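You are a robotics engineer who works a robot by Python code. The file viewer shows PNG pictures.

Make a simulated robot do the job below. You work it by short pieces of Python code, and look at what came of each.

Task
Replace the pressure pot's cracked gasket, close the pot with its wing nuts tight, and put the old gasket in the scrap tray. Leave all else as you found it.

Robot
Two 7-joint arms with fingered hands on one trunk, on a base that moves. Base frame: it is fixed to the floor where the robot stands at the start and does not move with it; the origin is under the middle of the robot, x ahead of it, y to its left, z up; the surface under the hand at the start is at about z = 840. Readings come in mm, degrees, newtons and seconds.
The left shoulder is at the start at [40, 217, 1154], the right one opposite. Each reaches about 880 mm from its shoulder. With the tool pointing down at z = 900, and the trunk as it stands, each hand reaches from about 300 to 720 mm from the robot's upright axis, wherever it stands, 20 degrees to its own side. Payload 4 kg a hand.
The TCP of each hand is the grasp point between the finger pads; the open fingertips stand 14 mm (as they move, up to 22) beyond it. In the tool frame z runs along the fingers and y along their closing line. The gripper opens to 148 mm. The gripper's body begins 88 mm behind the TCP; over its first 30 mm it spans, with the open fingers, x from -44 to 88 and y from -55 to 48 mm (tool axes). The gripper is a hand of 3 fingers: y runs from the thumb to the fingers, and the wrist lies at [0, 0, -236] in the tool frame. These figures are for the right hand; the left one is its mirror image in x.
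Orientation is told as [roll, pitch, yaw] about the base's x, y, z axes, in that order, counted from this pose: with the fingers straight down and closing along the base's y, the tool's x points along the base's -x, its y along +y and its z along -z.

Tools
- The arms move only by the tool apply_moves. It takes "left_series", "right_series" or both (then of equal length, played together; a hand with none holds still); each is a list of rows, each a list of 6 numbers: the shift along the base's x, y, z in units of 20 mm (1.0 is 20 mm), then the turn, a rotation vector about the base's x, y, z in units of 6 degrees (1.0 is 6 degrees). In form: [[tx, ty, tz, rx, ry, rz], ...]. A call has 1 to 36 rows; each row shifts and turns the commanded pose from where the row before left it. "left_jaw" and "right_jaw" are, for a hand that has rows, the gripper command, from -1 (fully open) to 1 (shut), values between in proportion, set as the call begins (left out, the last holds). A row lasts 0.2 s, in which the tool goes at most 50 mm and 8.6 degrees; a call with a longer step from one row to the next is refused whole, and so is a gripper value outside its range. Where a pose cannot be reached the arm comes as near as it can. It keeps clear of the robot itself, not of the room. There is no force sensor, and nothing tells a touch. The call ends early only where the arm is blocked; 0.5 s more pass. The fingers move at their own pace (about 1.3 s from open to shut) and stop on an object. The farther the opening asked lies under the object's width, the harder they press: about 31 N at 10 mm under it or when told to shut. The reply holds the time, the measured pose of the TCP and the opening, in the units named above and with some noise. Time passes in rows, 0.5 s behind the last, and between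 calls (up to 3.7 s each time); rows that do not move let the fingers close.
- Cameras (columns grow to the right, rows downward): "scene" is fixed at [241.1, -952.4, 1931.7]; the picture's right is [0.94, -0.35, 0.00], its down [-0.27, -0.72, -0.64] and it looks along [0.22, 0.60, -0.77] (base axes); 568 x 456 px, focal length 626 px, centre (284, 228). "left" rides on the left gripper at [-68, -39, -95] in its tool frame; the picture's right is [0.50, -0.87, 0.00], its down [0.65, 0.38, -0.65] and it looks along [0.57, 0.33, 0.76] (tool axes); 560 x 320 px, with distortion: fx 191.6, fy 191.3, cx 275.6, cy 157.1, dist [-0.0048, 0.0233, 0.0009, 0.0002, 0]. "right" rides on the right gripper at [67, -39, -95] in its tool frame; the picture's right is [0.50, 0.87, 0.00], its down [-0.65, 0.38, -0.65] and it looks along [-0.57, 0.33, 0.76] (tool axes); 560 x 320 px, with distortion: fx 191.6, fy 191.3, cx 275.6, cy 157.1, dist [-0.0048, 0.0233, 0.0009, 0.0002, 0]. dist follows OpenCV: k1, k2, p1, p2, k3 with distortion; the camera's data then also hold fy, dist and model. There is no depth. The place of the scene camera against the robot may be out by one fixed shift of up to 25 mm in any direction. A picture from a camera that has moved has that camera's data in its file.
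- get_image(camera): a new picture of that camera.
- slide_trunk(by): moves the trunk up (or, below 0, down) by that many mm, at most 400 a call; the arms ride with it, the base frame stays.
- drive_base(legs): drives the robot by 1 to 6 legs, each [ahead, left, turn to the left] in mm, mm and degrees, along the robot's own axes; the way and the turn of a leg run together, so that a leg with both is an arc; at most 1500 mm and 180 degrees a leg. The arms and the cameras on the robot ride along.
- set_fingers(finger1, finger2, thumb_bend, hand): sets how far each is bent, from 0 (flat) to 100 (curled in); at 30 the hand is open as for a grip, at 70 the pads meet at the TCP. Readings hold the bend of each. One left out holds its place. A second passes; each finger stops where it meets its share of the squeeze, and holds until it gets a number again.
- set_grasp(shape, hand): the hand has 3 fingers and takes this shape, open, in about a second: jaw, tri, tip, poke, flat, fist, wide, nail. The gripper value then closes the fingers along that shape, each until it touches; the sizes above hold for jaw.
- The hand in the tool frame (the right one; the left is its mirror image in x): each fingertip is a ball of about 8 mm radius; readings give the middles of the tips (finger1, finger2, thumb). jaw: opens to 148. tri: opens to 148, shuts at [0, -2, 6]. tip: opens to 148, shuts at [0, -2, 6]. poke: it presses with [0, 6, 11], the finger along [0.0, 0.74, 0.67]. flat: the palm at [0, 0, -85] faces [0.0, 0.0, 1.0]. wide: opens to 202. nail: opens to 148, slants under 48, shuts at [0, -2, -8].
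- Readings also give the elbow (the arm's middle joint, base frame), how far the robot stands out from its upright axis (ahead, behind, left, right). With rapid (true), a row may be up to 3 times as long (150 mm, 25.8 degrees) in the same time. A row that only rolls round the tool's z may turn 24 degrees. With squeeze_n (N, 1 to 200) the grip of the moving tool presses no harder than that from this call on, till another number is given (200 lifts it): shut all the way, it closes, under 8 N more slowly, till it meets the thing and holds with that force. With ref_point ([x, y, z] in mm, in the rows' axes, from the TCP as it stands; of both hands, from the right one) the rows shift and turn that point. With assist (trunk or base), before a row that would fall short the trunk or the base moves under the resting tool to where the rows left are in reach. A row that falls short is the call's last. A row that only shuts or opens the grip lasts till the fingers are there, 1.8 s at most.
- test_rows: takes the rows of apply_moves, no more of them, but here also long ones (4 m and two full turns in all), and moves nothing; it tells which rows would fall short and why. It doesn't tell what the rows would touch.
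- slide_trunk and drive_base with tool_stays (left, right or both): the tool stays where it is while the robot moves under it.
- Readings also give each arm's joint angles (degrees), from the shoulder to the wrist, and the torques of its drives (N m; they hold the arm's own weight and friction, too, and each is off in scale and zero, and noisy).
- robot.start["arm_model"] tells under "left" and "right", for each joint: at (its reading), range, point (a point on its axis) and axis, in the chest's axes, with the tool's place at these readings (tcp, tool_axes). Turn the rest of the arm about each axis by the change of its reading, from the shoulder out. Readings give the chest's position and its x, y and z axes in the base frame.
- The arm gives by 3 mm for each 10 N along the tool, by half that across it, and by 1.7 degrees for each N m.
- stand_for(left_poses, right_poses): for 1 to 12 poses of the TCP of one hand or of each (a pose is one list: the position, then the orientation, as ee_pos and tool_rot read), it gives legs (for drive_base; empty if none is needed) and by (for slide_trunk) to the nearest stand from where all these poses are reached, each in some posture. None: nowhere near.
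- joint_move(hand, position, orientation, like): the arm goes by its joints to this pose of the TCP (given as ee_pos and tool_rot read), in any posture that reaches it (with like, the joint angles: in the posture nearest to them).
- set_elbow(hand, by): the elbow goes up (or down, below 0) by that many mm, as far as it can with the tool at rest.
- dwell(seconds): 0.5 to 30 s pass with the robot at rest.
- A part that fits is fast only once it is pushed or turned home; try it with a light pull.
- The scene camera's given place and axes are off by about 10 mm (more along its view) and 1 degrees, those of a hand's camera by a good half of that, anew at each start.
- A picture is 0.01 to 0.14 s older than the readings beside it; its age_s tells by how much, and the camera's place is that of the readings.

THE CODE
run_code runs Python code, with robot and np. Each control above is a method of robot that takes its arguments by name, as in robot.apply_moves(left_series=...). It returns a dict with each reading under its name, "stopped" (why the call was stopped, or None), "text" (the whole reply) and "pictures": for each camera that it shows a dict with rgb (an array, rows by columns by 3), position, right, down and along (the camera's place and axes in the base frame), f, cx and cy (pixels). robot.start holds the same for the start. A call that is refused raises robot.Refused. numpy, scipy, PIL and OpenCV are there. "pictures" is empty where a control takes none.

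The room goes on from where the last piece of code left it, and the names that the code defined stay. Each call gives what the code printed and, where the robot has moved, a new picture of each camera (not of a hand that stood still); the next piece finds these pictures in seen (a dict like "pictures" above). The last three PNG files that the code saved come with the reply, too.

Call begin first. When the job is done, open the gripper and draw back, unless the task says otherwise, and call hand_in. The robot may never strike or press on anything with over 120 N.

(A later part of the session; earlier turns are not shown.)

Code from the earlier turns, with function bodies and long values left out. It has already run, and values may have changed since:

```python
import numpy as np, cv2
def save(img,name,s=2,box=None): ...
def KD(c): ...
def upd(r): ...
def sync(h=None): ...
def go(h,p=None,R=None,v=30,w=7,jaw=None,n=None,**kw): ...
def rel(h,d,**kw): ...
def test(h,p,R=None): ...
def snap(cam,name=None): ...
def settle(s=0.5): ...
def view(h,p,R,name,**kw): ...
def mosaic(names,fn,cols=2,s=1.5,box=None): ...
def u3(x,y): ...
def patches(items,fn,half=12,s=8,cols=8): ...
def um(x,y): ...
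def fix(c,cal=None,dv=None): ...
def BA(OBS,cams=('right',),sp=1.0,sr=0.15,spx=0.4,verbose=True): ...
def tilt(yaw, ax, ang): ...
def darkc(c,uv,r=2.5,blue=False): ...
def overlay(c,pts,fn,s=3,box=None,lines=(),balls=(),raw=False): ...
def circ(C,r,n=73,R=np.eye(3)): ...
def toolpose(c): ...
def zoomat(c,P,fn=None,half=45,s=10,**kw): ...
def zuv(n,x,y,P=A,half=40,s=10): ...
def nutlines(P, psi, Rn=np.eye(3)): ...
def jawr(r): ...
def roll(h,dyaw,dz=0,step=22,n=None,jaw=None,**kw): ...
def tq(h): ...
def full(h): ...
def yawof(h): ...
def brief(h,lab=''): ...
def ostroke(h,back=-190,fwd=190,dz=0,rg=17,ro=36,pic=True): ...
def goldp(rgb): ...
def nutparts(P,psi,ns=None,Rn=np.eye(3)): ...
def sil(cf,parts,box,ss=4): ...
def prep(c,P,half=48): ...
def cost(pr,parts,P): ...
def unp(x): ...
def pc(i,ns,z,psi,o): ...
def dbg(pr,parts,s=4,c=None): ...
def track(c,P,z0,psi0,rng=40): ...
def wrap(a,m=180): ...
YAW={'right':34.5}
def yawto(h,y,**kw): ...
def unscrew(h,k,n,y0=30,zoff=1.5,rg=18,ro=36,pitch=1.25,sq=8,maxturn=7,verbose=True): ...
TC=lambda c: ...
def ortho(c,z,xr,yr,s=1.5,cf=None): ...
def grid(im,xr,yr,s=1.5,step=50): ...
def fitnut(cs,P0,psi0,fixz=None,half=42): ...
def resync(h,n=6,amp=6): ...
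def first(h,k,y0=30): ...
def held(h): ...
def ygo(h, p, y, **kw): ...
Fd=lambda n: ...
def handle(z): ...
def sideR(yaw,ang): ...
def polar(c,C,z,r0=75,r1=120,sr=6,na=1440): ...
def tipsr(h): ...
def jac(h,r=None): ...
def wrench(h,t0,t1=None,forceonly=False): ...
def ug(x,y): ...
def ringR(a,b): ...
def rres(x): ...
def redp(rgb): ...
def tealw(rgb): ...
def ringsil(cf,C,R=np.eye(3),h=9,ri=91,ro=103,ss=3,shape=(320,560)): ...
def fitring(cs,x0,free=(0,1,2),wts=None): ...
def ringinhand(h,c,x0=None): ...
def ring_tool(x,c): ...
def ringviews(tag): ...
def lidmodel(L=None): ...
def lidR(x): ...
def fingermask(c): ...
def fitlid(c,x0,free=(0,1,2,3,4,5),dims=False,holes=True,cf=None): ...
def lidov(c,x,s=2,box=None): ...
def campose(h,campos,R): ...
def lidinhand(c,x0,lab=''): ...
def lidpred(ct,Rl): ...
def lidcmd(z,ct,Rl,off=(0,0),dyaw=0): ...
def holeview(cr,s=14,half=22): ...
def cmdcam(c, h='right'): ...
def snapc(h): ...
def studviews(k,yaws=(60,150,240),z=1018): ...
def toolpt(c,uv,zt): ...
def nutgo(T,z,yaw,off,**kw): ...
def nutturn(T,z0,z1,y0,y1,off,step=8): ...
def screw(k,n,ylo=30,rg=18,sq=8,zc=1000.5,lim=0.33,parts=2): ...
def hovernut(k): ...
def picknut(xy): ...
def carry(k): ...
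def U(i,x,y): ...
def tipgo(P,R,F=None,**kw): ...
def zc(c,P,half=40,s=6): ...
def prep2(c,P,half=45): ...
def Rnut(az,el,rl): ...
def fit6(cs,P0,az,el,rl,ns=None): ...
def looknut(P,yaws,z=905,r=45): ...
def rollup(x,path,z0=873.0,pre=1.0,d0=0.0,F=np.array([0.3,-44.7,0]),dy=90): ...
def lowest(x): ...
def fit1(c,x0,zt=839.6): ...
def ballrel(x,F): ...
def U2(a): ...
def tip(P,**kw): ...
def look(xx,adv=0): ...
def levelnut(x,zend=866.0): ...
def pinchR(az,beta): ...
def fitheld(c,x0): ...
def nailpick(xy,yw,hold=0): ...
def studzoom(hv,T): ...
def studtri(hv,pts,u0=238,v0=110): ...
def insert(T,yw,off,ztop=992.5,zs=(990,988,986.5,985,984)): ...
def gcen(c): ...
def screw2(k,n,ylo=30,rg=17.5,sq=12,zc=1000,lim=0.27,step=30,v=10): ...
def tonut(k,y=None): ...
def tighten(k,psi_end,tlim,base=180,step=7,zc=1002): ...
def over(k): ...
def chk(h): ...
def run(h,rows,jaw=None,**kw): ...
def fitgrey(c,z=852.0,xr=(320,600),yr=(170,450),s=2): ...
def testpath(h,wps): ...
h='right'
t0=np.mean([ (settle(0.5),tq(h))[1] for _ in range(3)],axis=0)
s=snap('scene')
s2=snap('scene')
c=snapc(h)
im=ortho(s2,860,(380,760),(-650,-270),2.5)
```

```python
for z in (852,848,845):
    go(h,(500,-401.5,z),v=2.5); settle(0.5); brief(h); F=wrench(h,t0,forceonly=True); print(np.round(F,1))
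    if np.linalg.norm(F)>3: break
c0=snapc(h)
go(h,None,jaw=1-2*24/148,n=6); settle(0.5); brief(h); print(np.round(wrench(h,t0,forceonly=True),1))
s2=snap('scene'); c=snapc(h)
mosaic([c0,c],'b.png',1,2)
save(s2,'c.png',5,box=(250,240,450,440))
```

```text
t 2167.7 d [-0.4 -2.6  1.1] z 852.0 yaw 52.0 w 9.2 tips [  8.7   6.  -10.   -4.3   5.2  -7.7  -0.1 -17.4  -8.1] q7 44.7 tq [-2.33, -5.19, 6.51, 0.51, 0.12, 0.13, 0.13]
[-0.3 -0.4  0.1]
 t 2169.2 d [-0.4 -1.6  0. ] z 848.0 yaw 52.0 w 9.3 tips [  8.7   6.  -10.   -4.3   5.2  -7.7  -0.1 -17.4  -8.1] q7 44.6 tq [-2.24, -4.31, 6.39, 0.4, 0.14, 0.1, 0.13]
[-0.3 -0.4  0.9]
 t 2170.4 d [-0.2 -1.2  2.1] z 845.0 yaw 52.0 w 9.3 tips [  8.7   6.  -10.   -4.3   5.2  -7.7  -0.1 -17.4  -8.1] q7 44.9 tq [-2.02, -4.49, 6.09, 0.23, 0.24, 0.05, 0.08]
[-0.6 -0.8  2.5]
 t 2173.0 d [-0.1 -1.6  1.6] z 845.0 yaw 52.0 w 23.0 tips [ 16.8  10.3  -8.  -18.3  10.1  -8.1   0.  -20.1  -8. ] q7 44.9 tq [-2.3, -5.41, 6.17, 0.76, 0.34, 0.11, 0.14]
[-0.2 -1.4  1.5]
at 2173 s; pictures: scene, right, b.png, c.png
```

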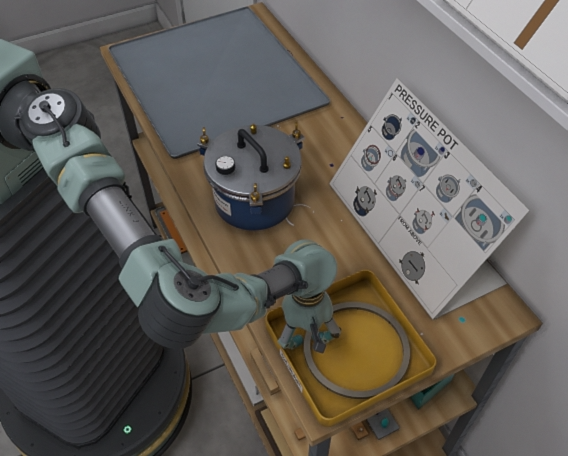

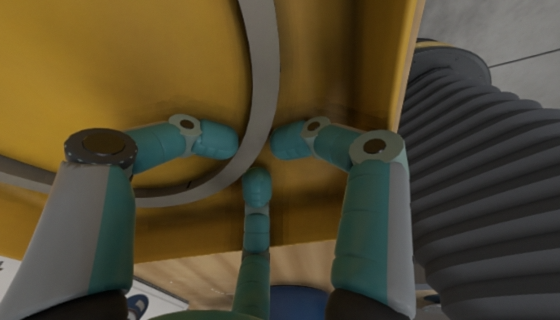

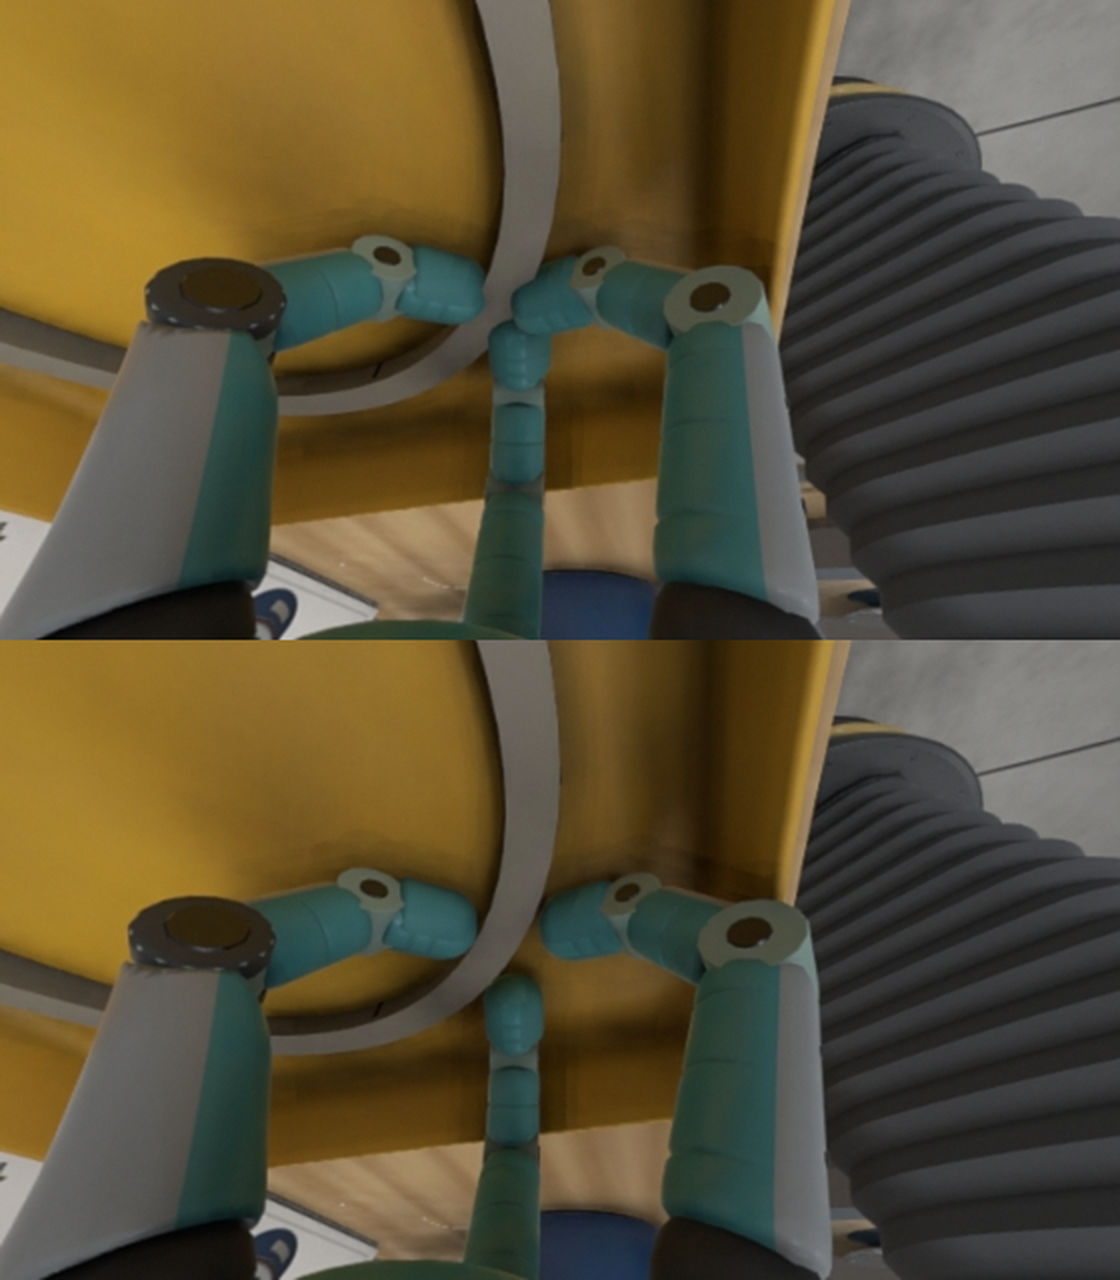

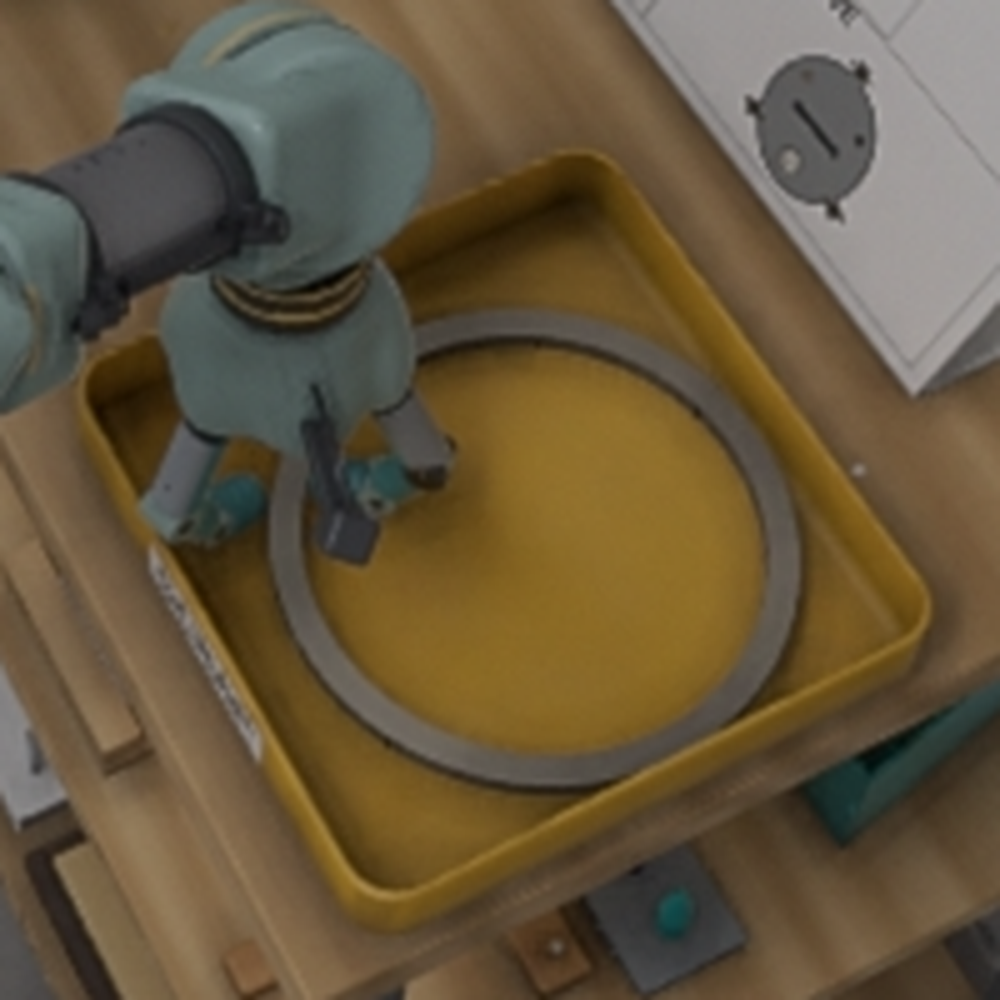

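```python
go(h,(501,-402.5,862),v=3); brief(h)
go(h,(501,-402.5,900),v=8); brief(h)
go(h,(501,-402.5,1000),v=20); settle(0.5); brief(h)
s2=snap('scene'); c=snapc(h)
save(c,'b.png',2)
save(s2,'c.png',5,box=(250,240,450,440))
```

```text
t 2174.8 d [-0.5 -1.9  1.8] z 862.0 yaw 52.0 w 23.0 tips [ 16.8  10.3  -8.  -18.3  10.1  -8.1   0.  -20.1  -8. ] q7 44.1 tq [-2.91, -4.38, 6.42, 0.34, 0.21, 0.15, 0.12]
 t 2176.5 d [-0.4 -2.2  0.9] z 900.0 yaw 52.0 w 23.0 tips [ 16.8  10.3  -8.  -18.3  10.1  -8.1   0.  -20.1  -8. ] q7 42.2 tq [-3.2, -2.7, 6.74, 0.01, 0.29, 0.24, 0.08]
 t 2178.7 d [-1.1 -1.2  1. ] z 1000.0 yaw 52.0 w 23.0 tips [ 16.8  10.3  -8.  -18.3  10.1  -8.1   0.  -20.1  -8. ] q7 35.5 tq [-3.23, 0.55, 6.8, -0.43, 0.18, 0.14, 0.13]
at 2179 s; pictures: scene, right, b.png, c.png
```

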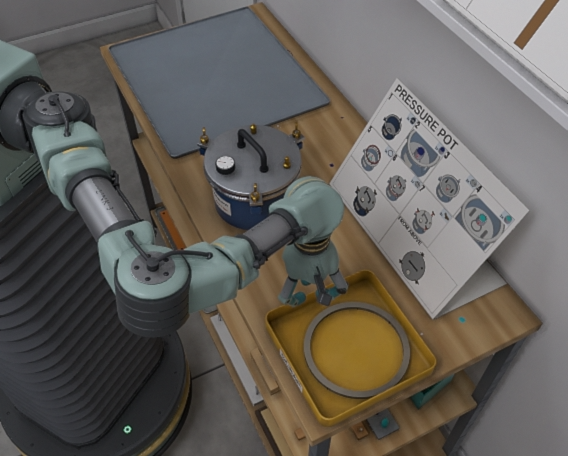

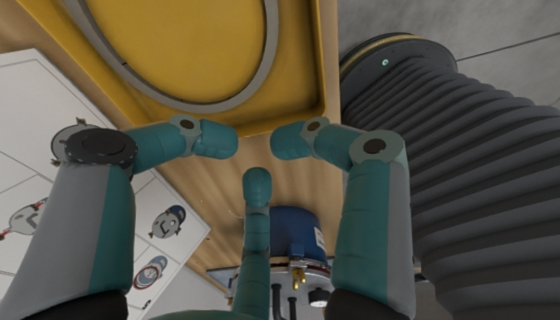

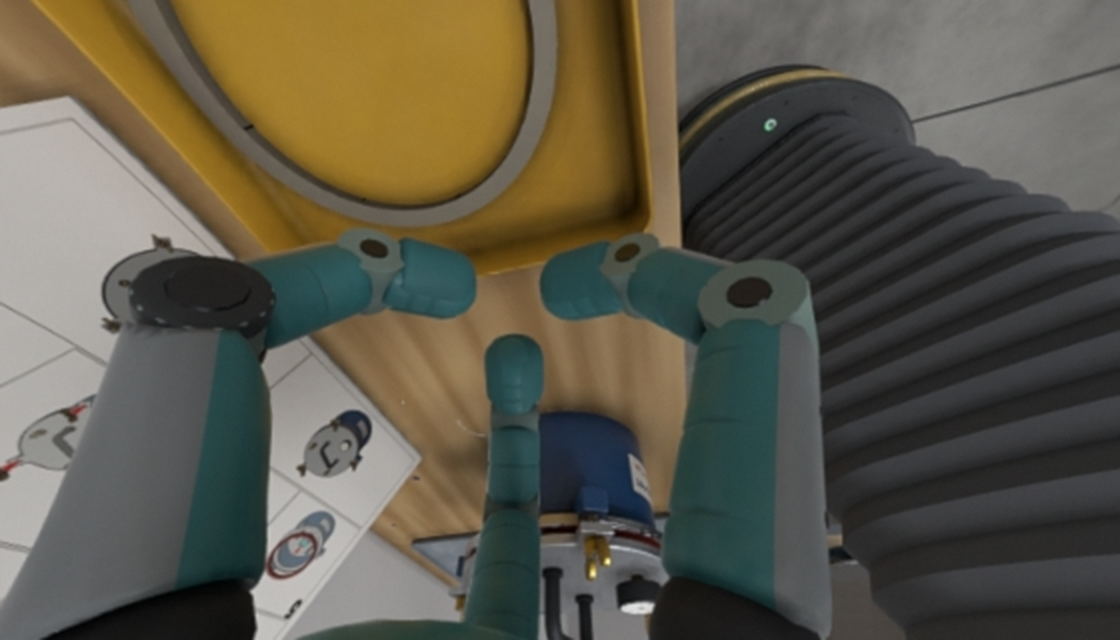

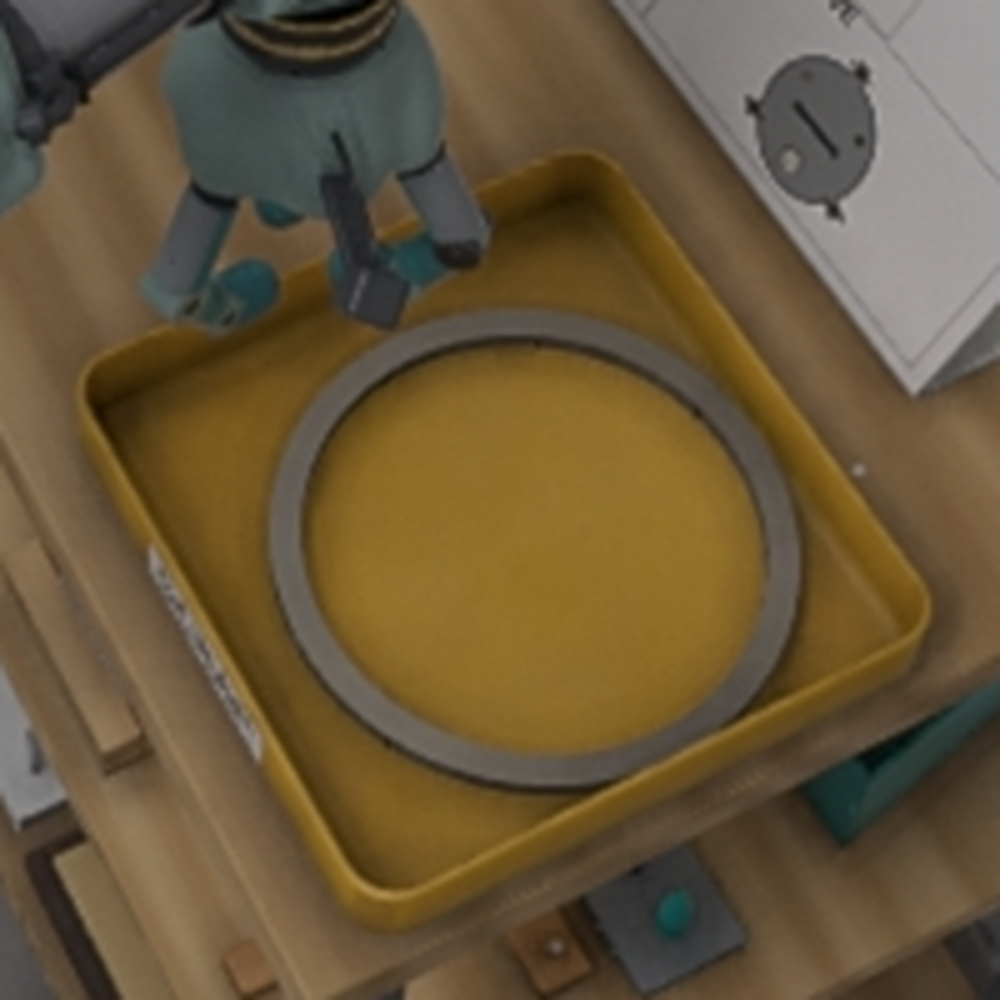

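```python
go(h,(501,-402.5,1070),v=25)
upd(robot.set_grasp(shape='jaw',hand='right')); sync(); YAW[h]=52
print(testpath(h,[((400,-500,1100),30)]))
s0=robot.start['pictures']['scene']
s2=snap('scene')
mosaic([s0,s2],'a.png',2,1.8)
mosaic([s0,s2],'b.png',2,6,box=(190,110,320,240))
```

```text
(2, 'every row is in reach\nright fingertips at the last pose, as now bent (base frame): [[319.0, -499.0, 1094.0], [441.0, -429.0, 1094.0], [441.0, -570.0, 1093.0]]')
at 2181 s; pictures: scene, right, b.png
```

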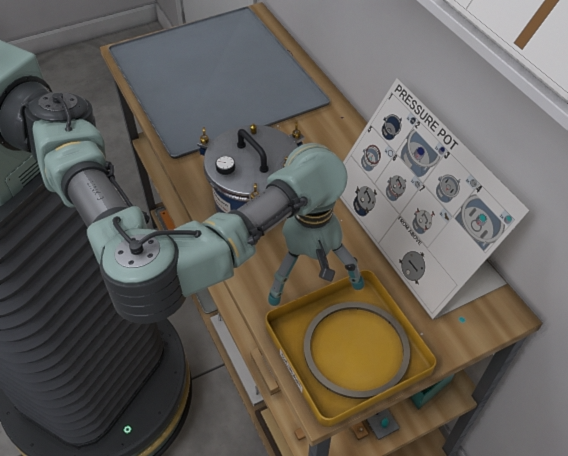

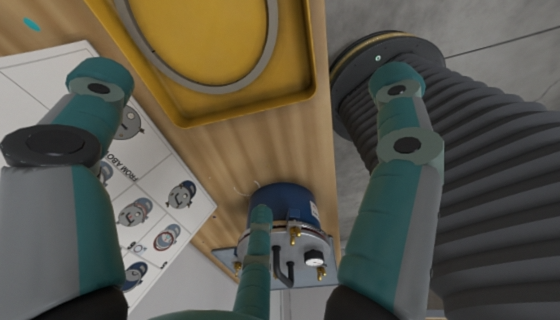

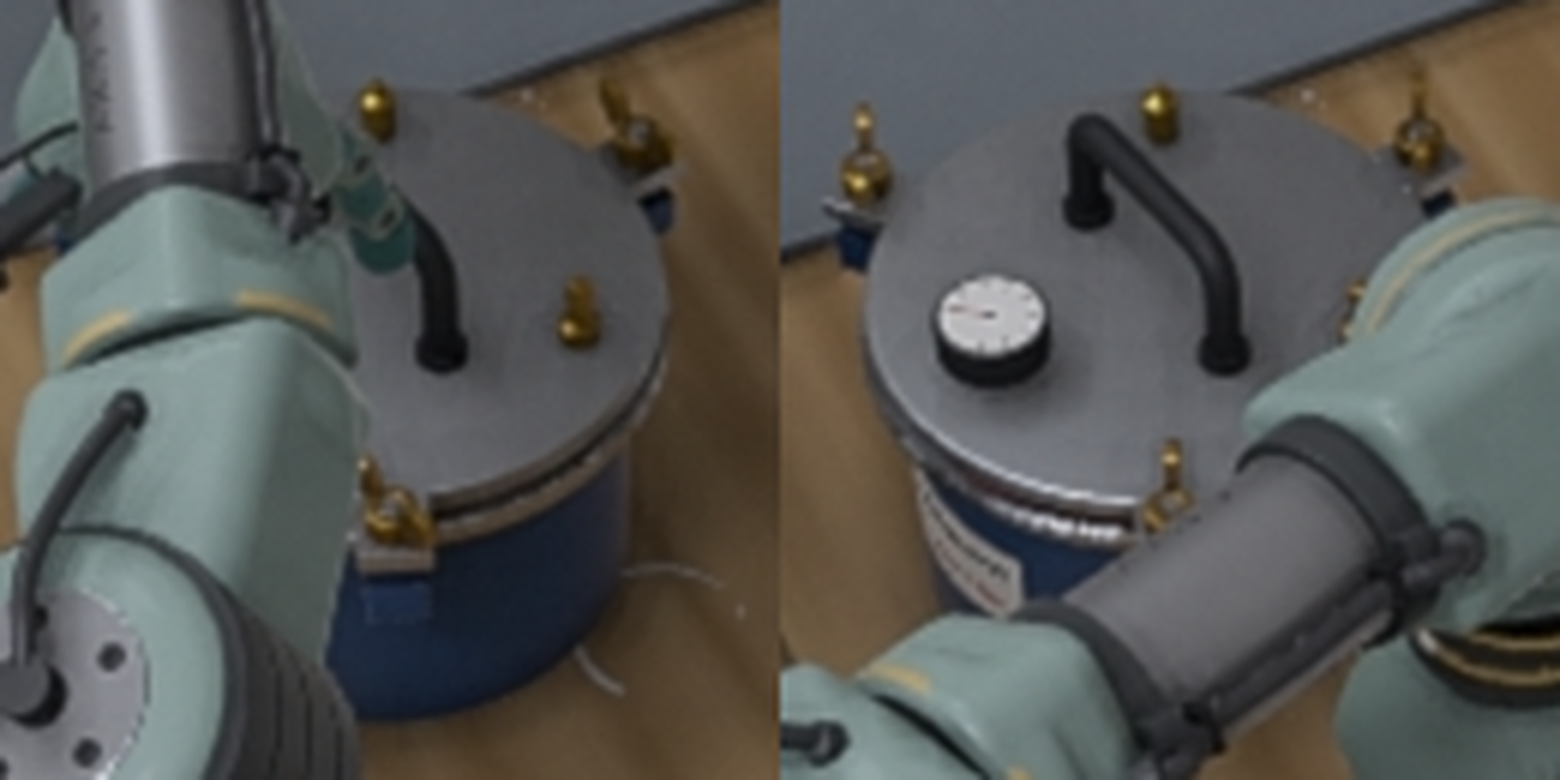

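```python
print(testpath(h,[((520,-270,1075),52),((501,-402.5,1080),52),((380,-520,1100),30)]))
go(h,(520,-270,1075),v=25); settle(0.6)
c1=snapc(h)
go(h,(501,-402.5,1080),v=30)
ygo(h,(380,-520,1100),30,v=30); settle(1.0); brief(h)
s2=snap('scene')
save(c1,'a.png',4,box=(150,80,430,320))
mosaic([s0,s2],'b.png',2,1.7)
save(s2,'c.png',8,box=(190,110,320,240))
```

```text
(4, 'every row is in reach\nright fingertips at the last pose, as now bent (base frame): [[299.0, -519.0, 1094.0], [421.0, -449.0, 1094.0], [421.0, -591.0, 1094.0]]')
 t 2187.7 d [ 1.2  1.2 -3. ] z 1100.0 yaw 30.0 w 147.0 tips [ 71.   40.8   6.4 -71.   41.2   6.4   0.4 -82.5   6.1] q7 27.6 tq [-8.49, 3.71, 6.84, -1.46, 0.23, 0.13, 0.11]
at 2188 s; pictures: scene, right, a.png, b.png, c.png
```

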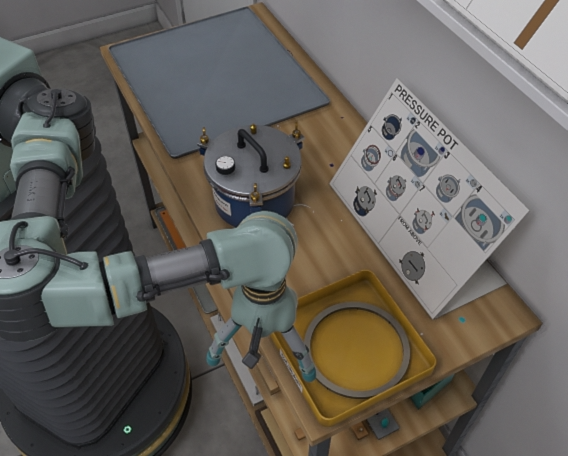

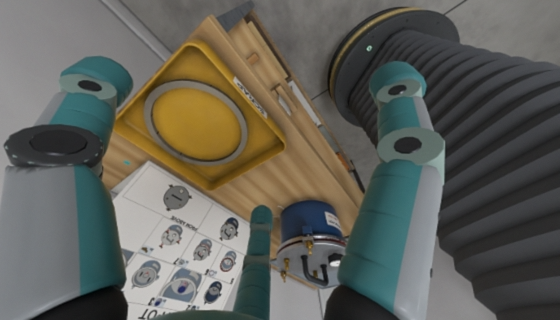

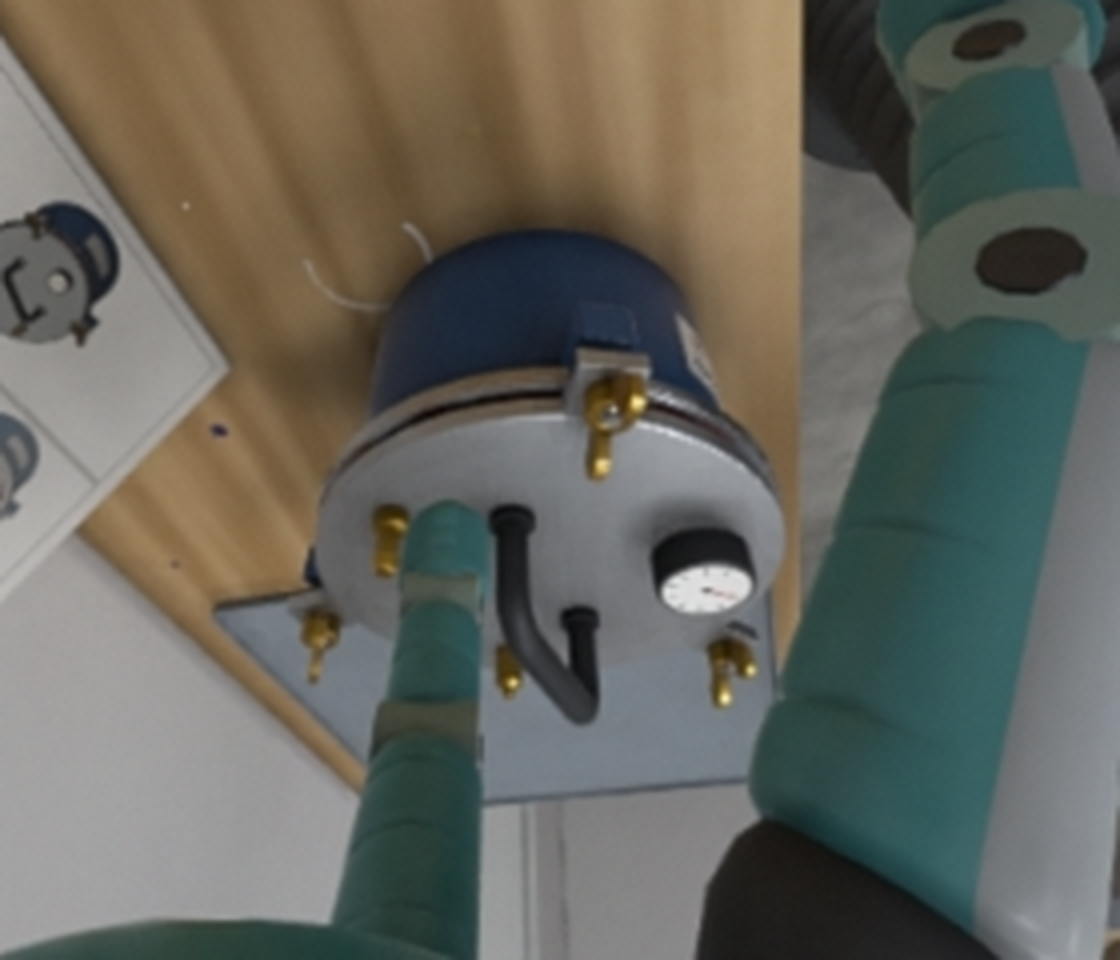

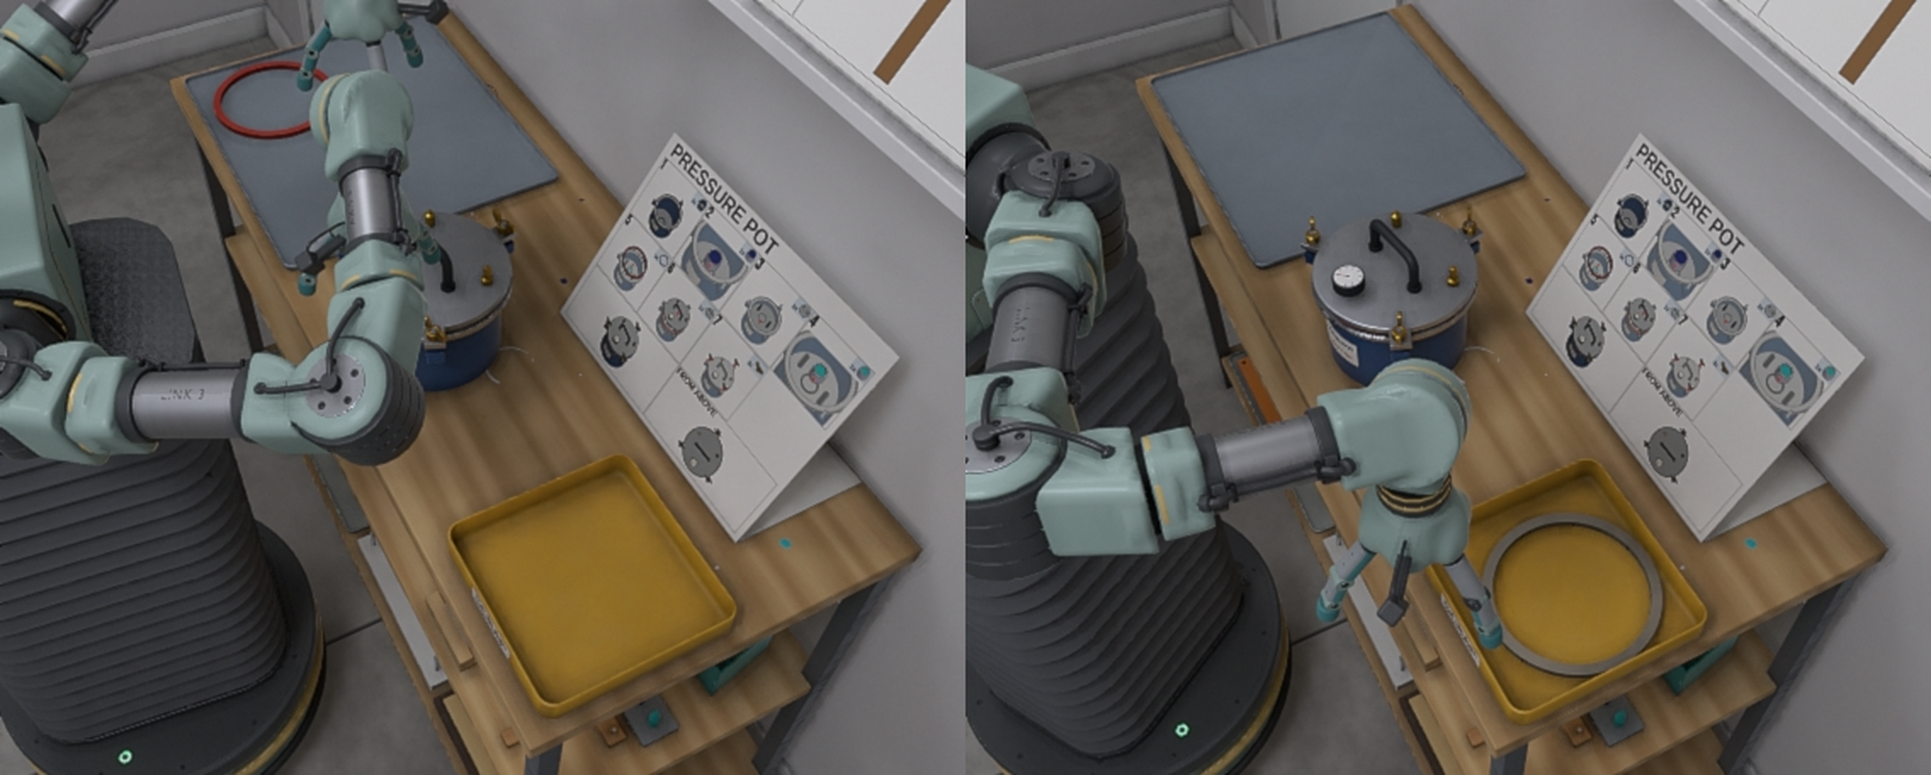

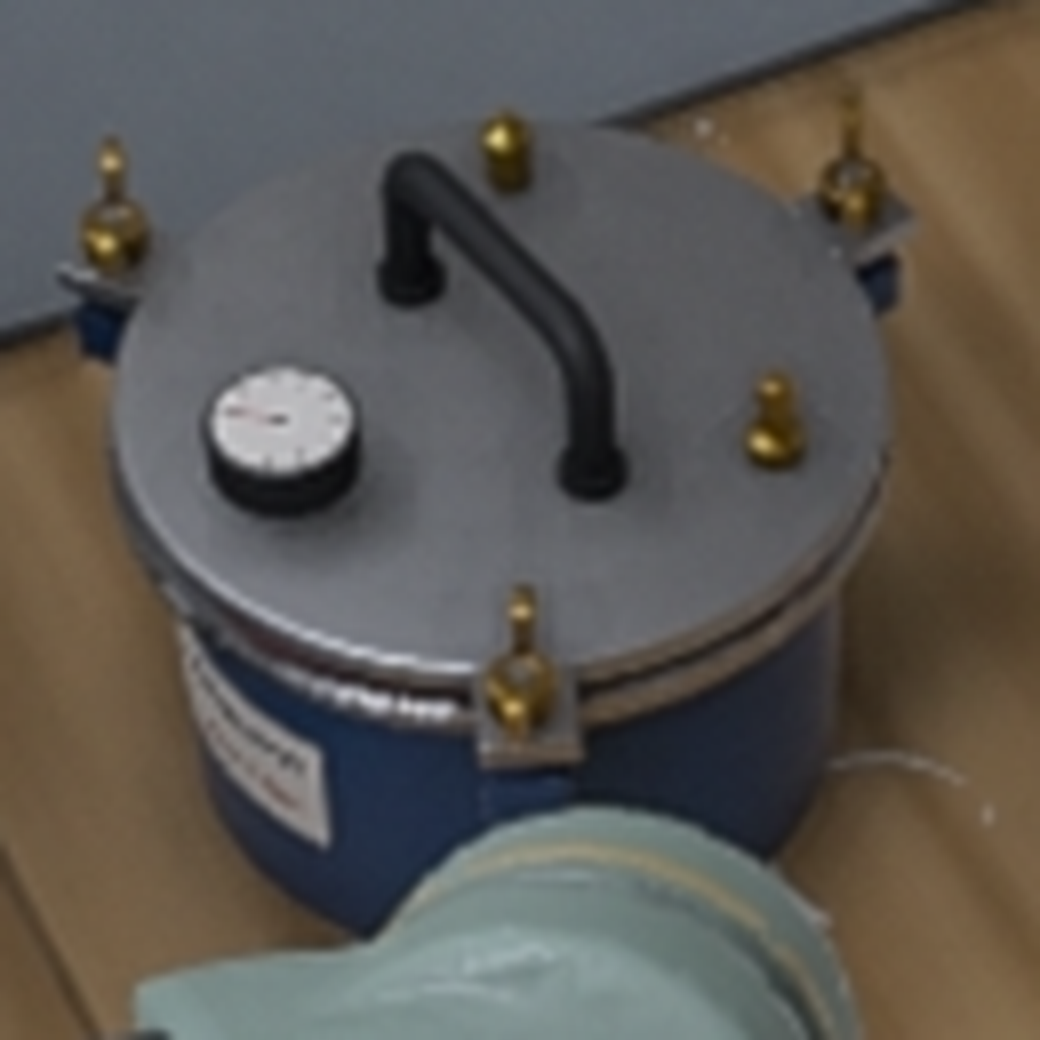

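```python
r=robot.apply_moves(left_series=[[0,0,0,0,0,0]]*6,left_jaw=-1); upd(r)
r=robot.dwell(seconds=5); upd(r)
print({k:r[k] for k in r if 'ee_pos' in k or 'open' in k or 'width' in k})
s3=snap('scene')
d=np.abs(cv2.GaussianBlur(s3['rgb'].astype(np.float32),(5,5),0)-cv2.GaussianBlur(s2['rgb'].astype(np.float32),(5,5),0)).max(2)
print('max change pot',d[115:215,195:310].max(),'tray',d[270:430,320:440].max())
```

```text
{'left_ee_pos': [82.6, 573.0, 1230.8], 'left_grip_width': 146.6, 'right_ee_pos': [381.1, -518.9, 1097.1], 'right_grip_width': 147.0}
max change pot 4.8945312 tray 1.7929688
at 2196 s; pictures: scene, left
```

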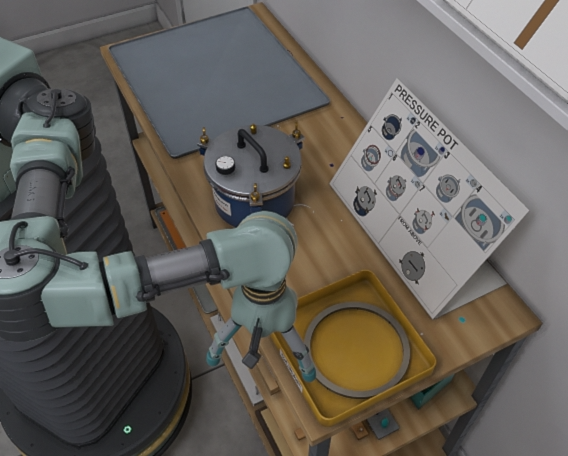

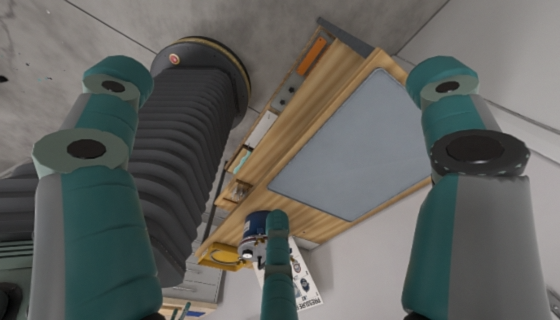

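Request:
hand_in()

```text
Handed in.
```

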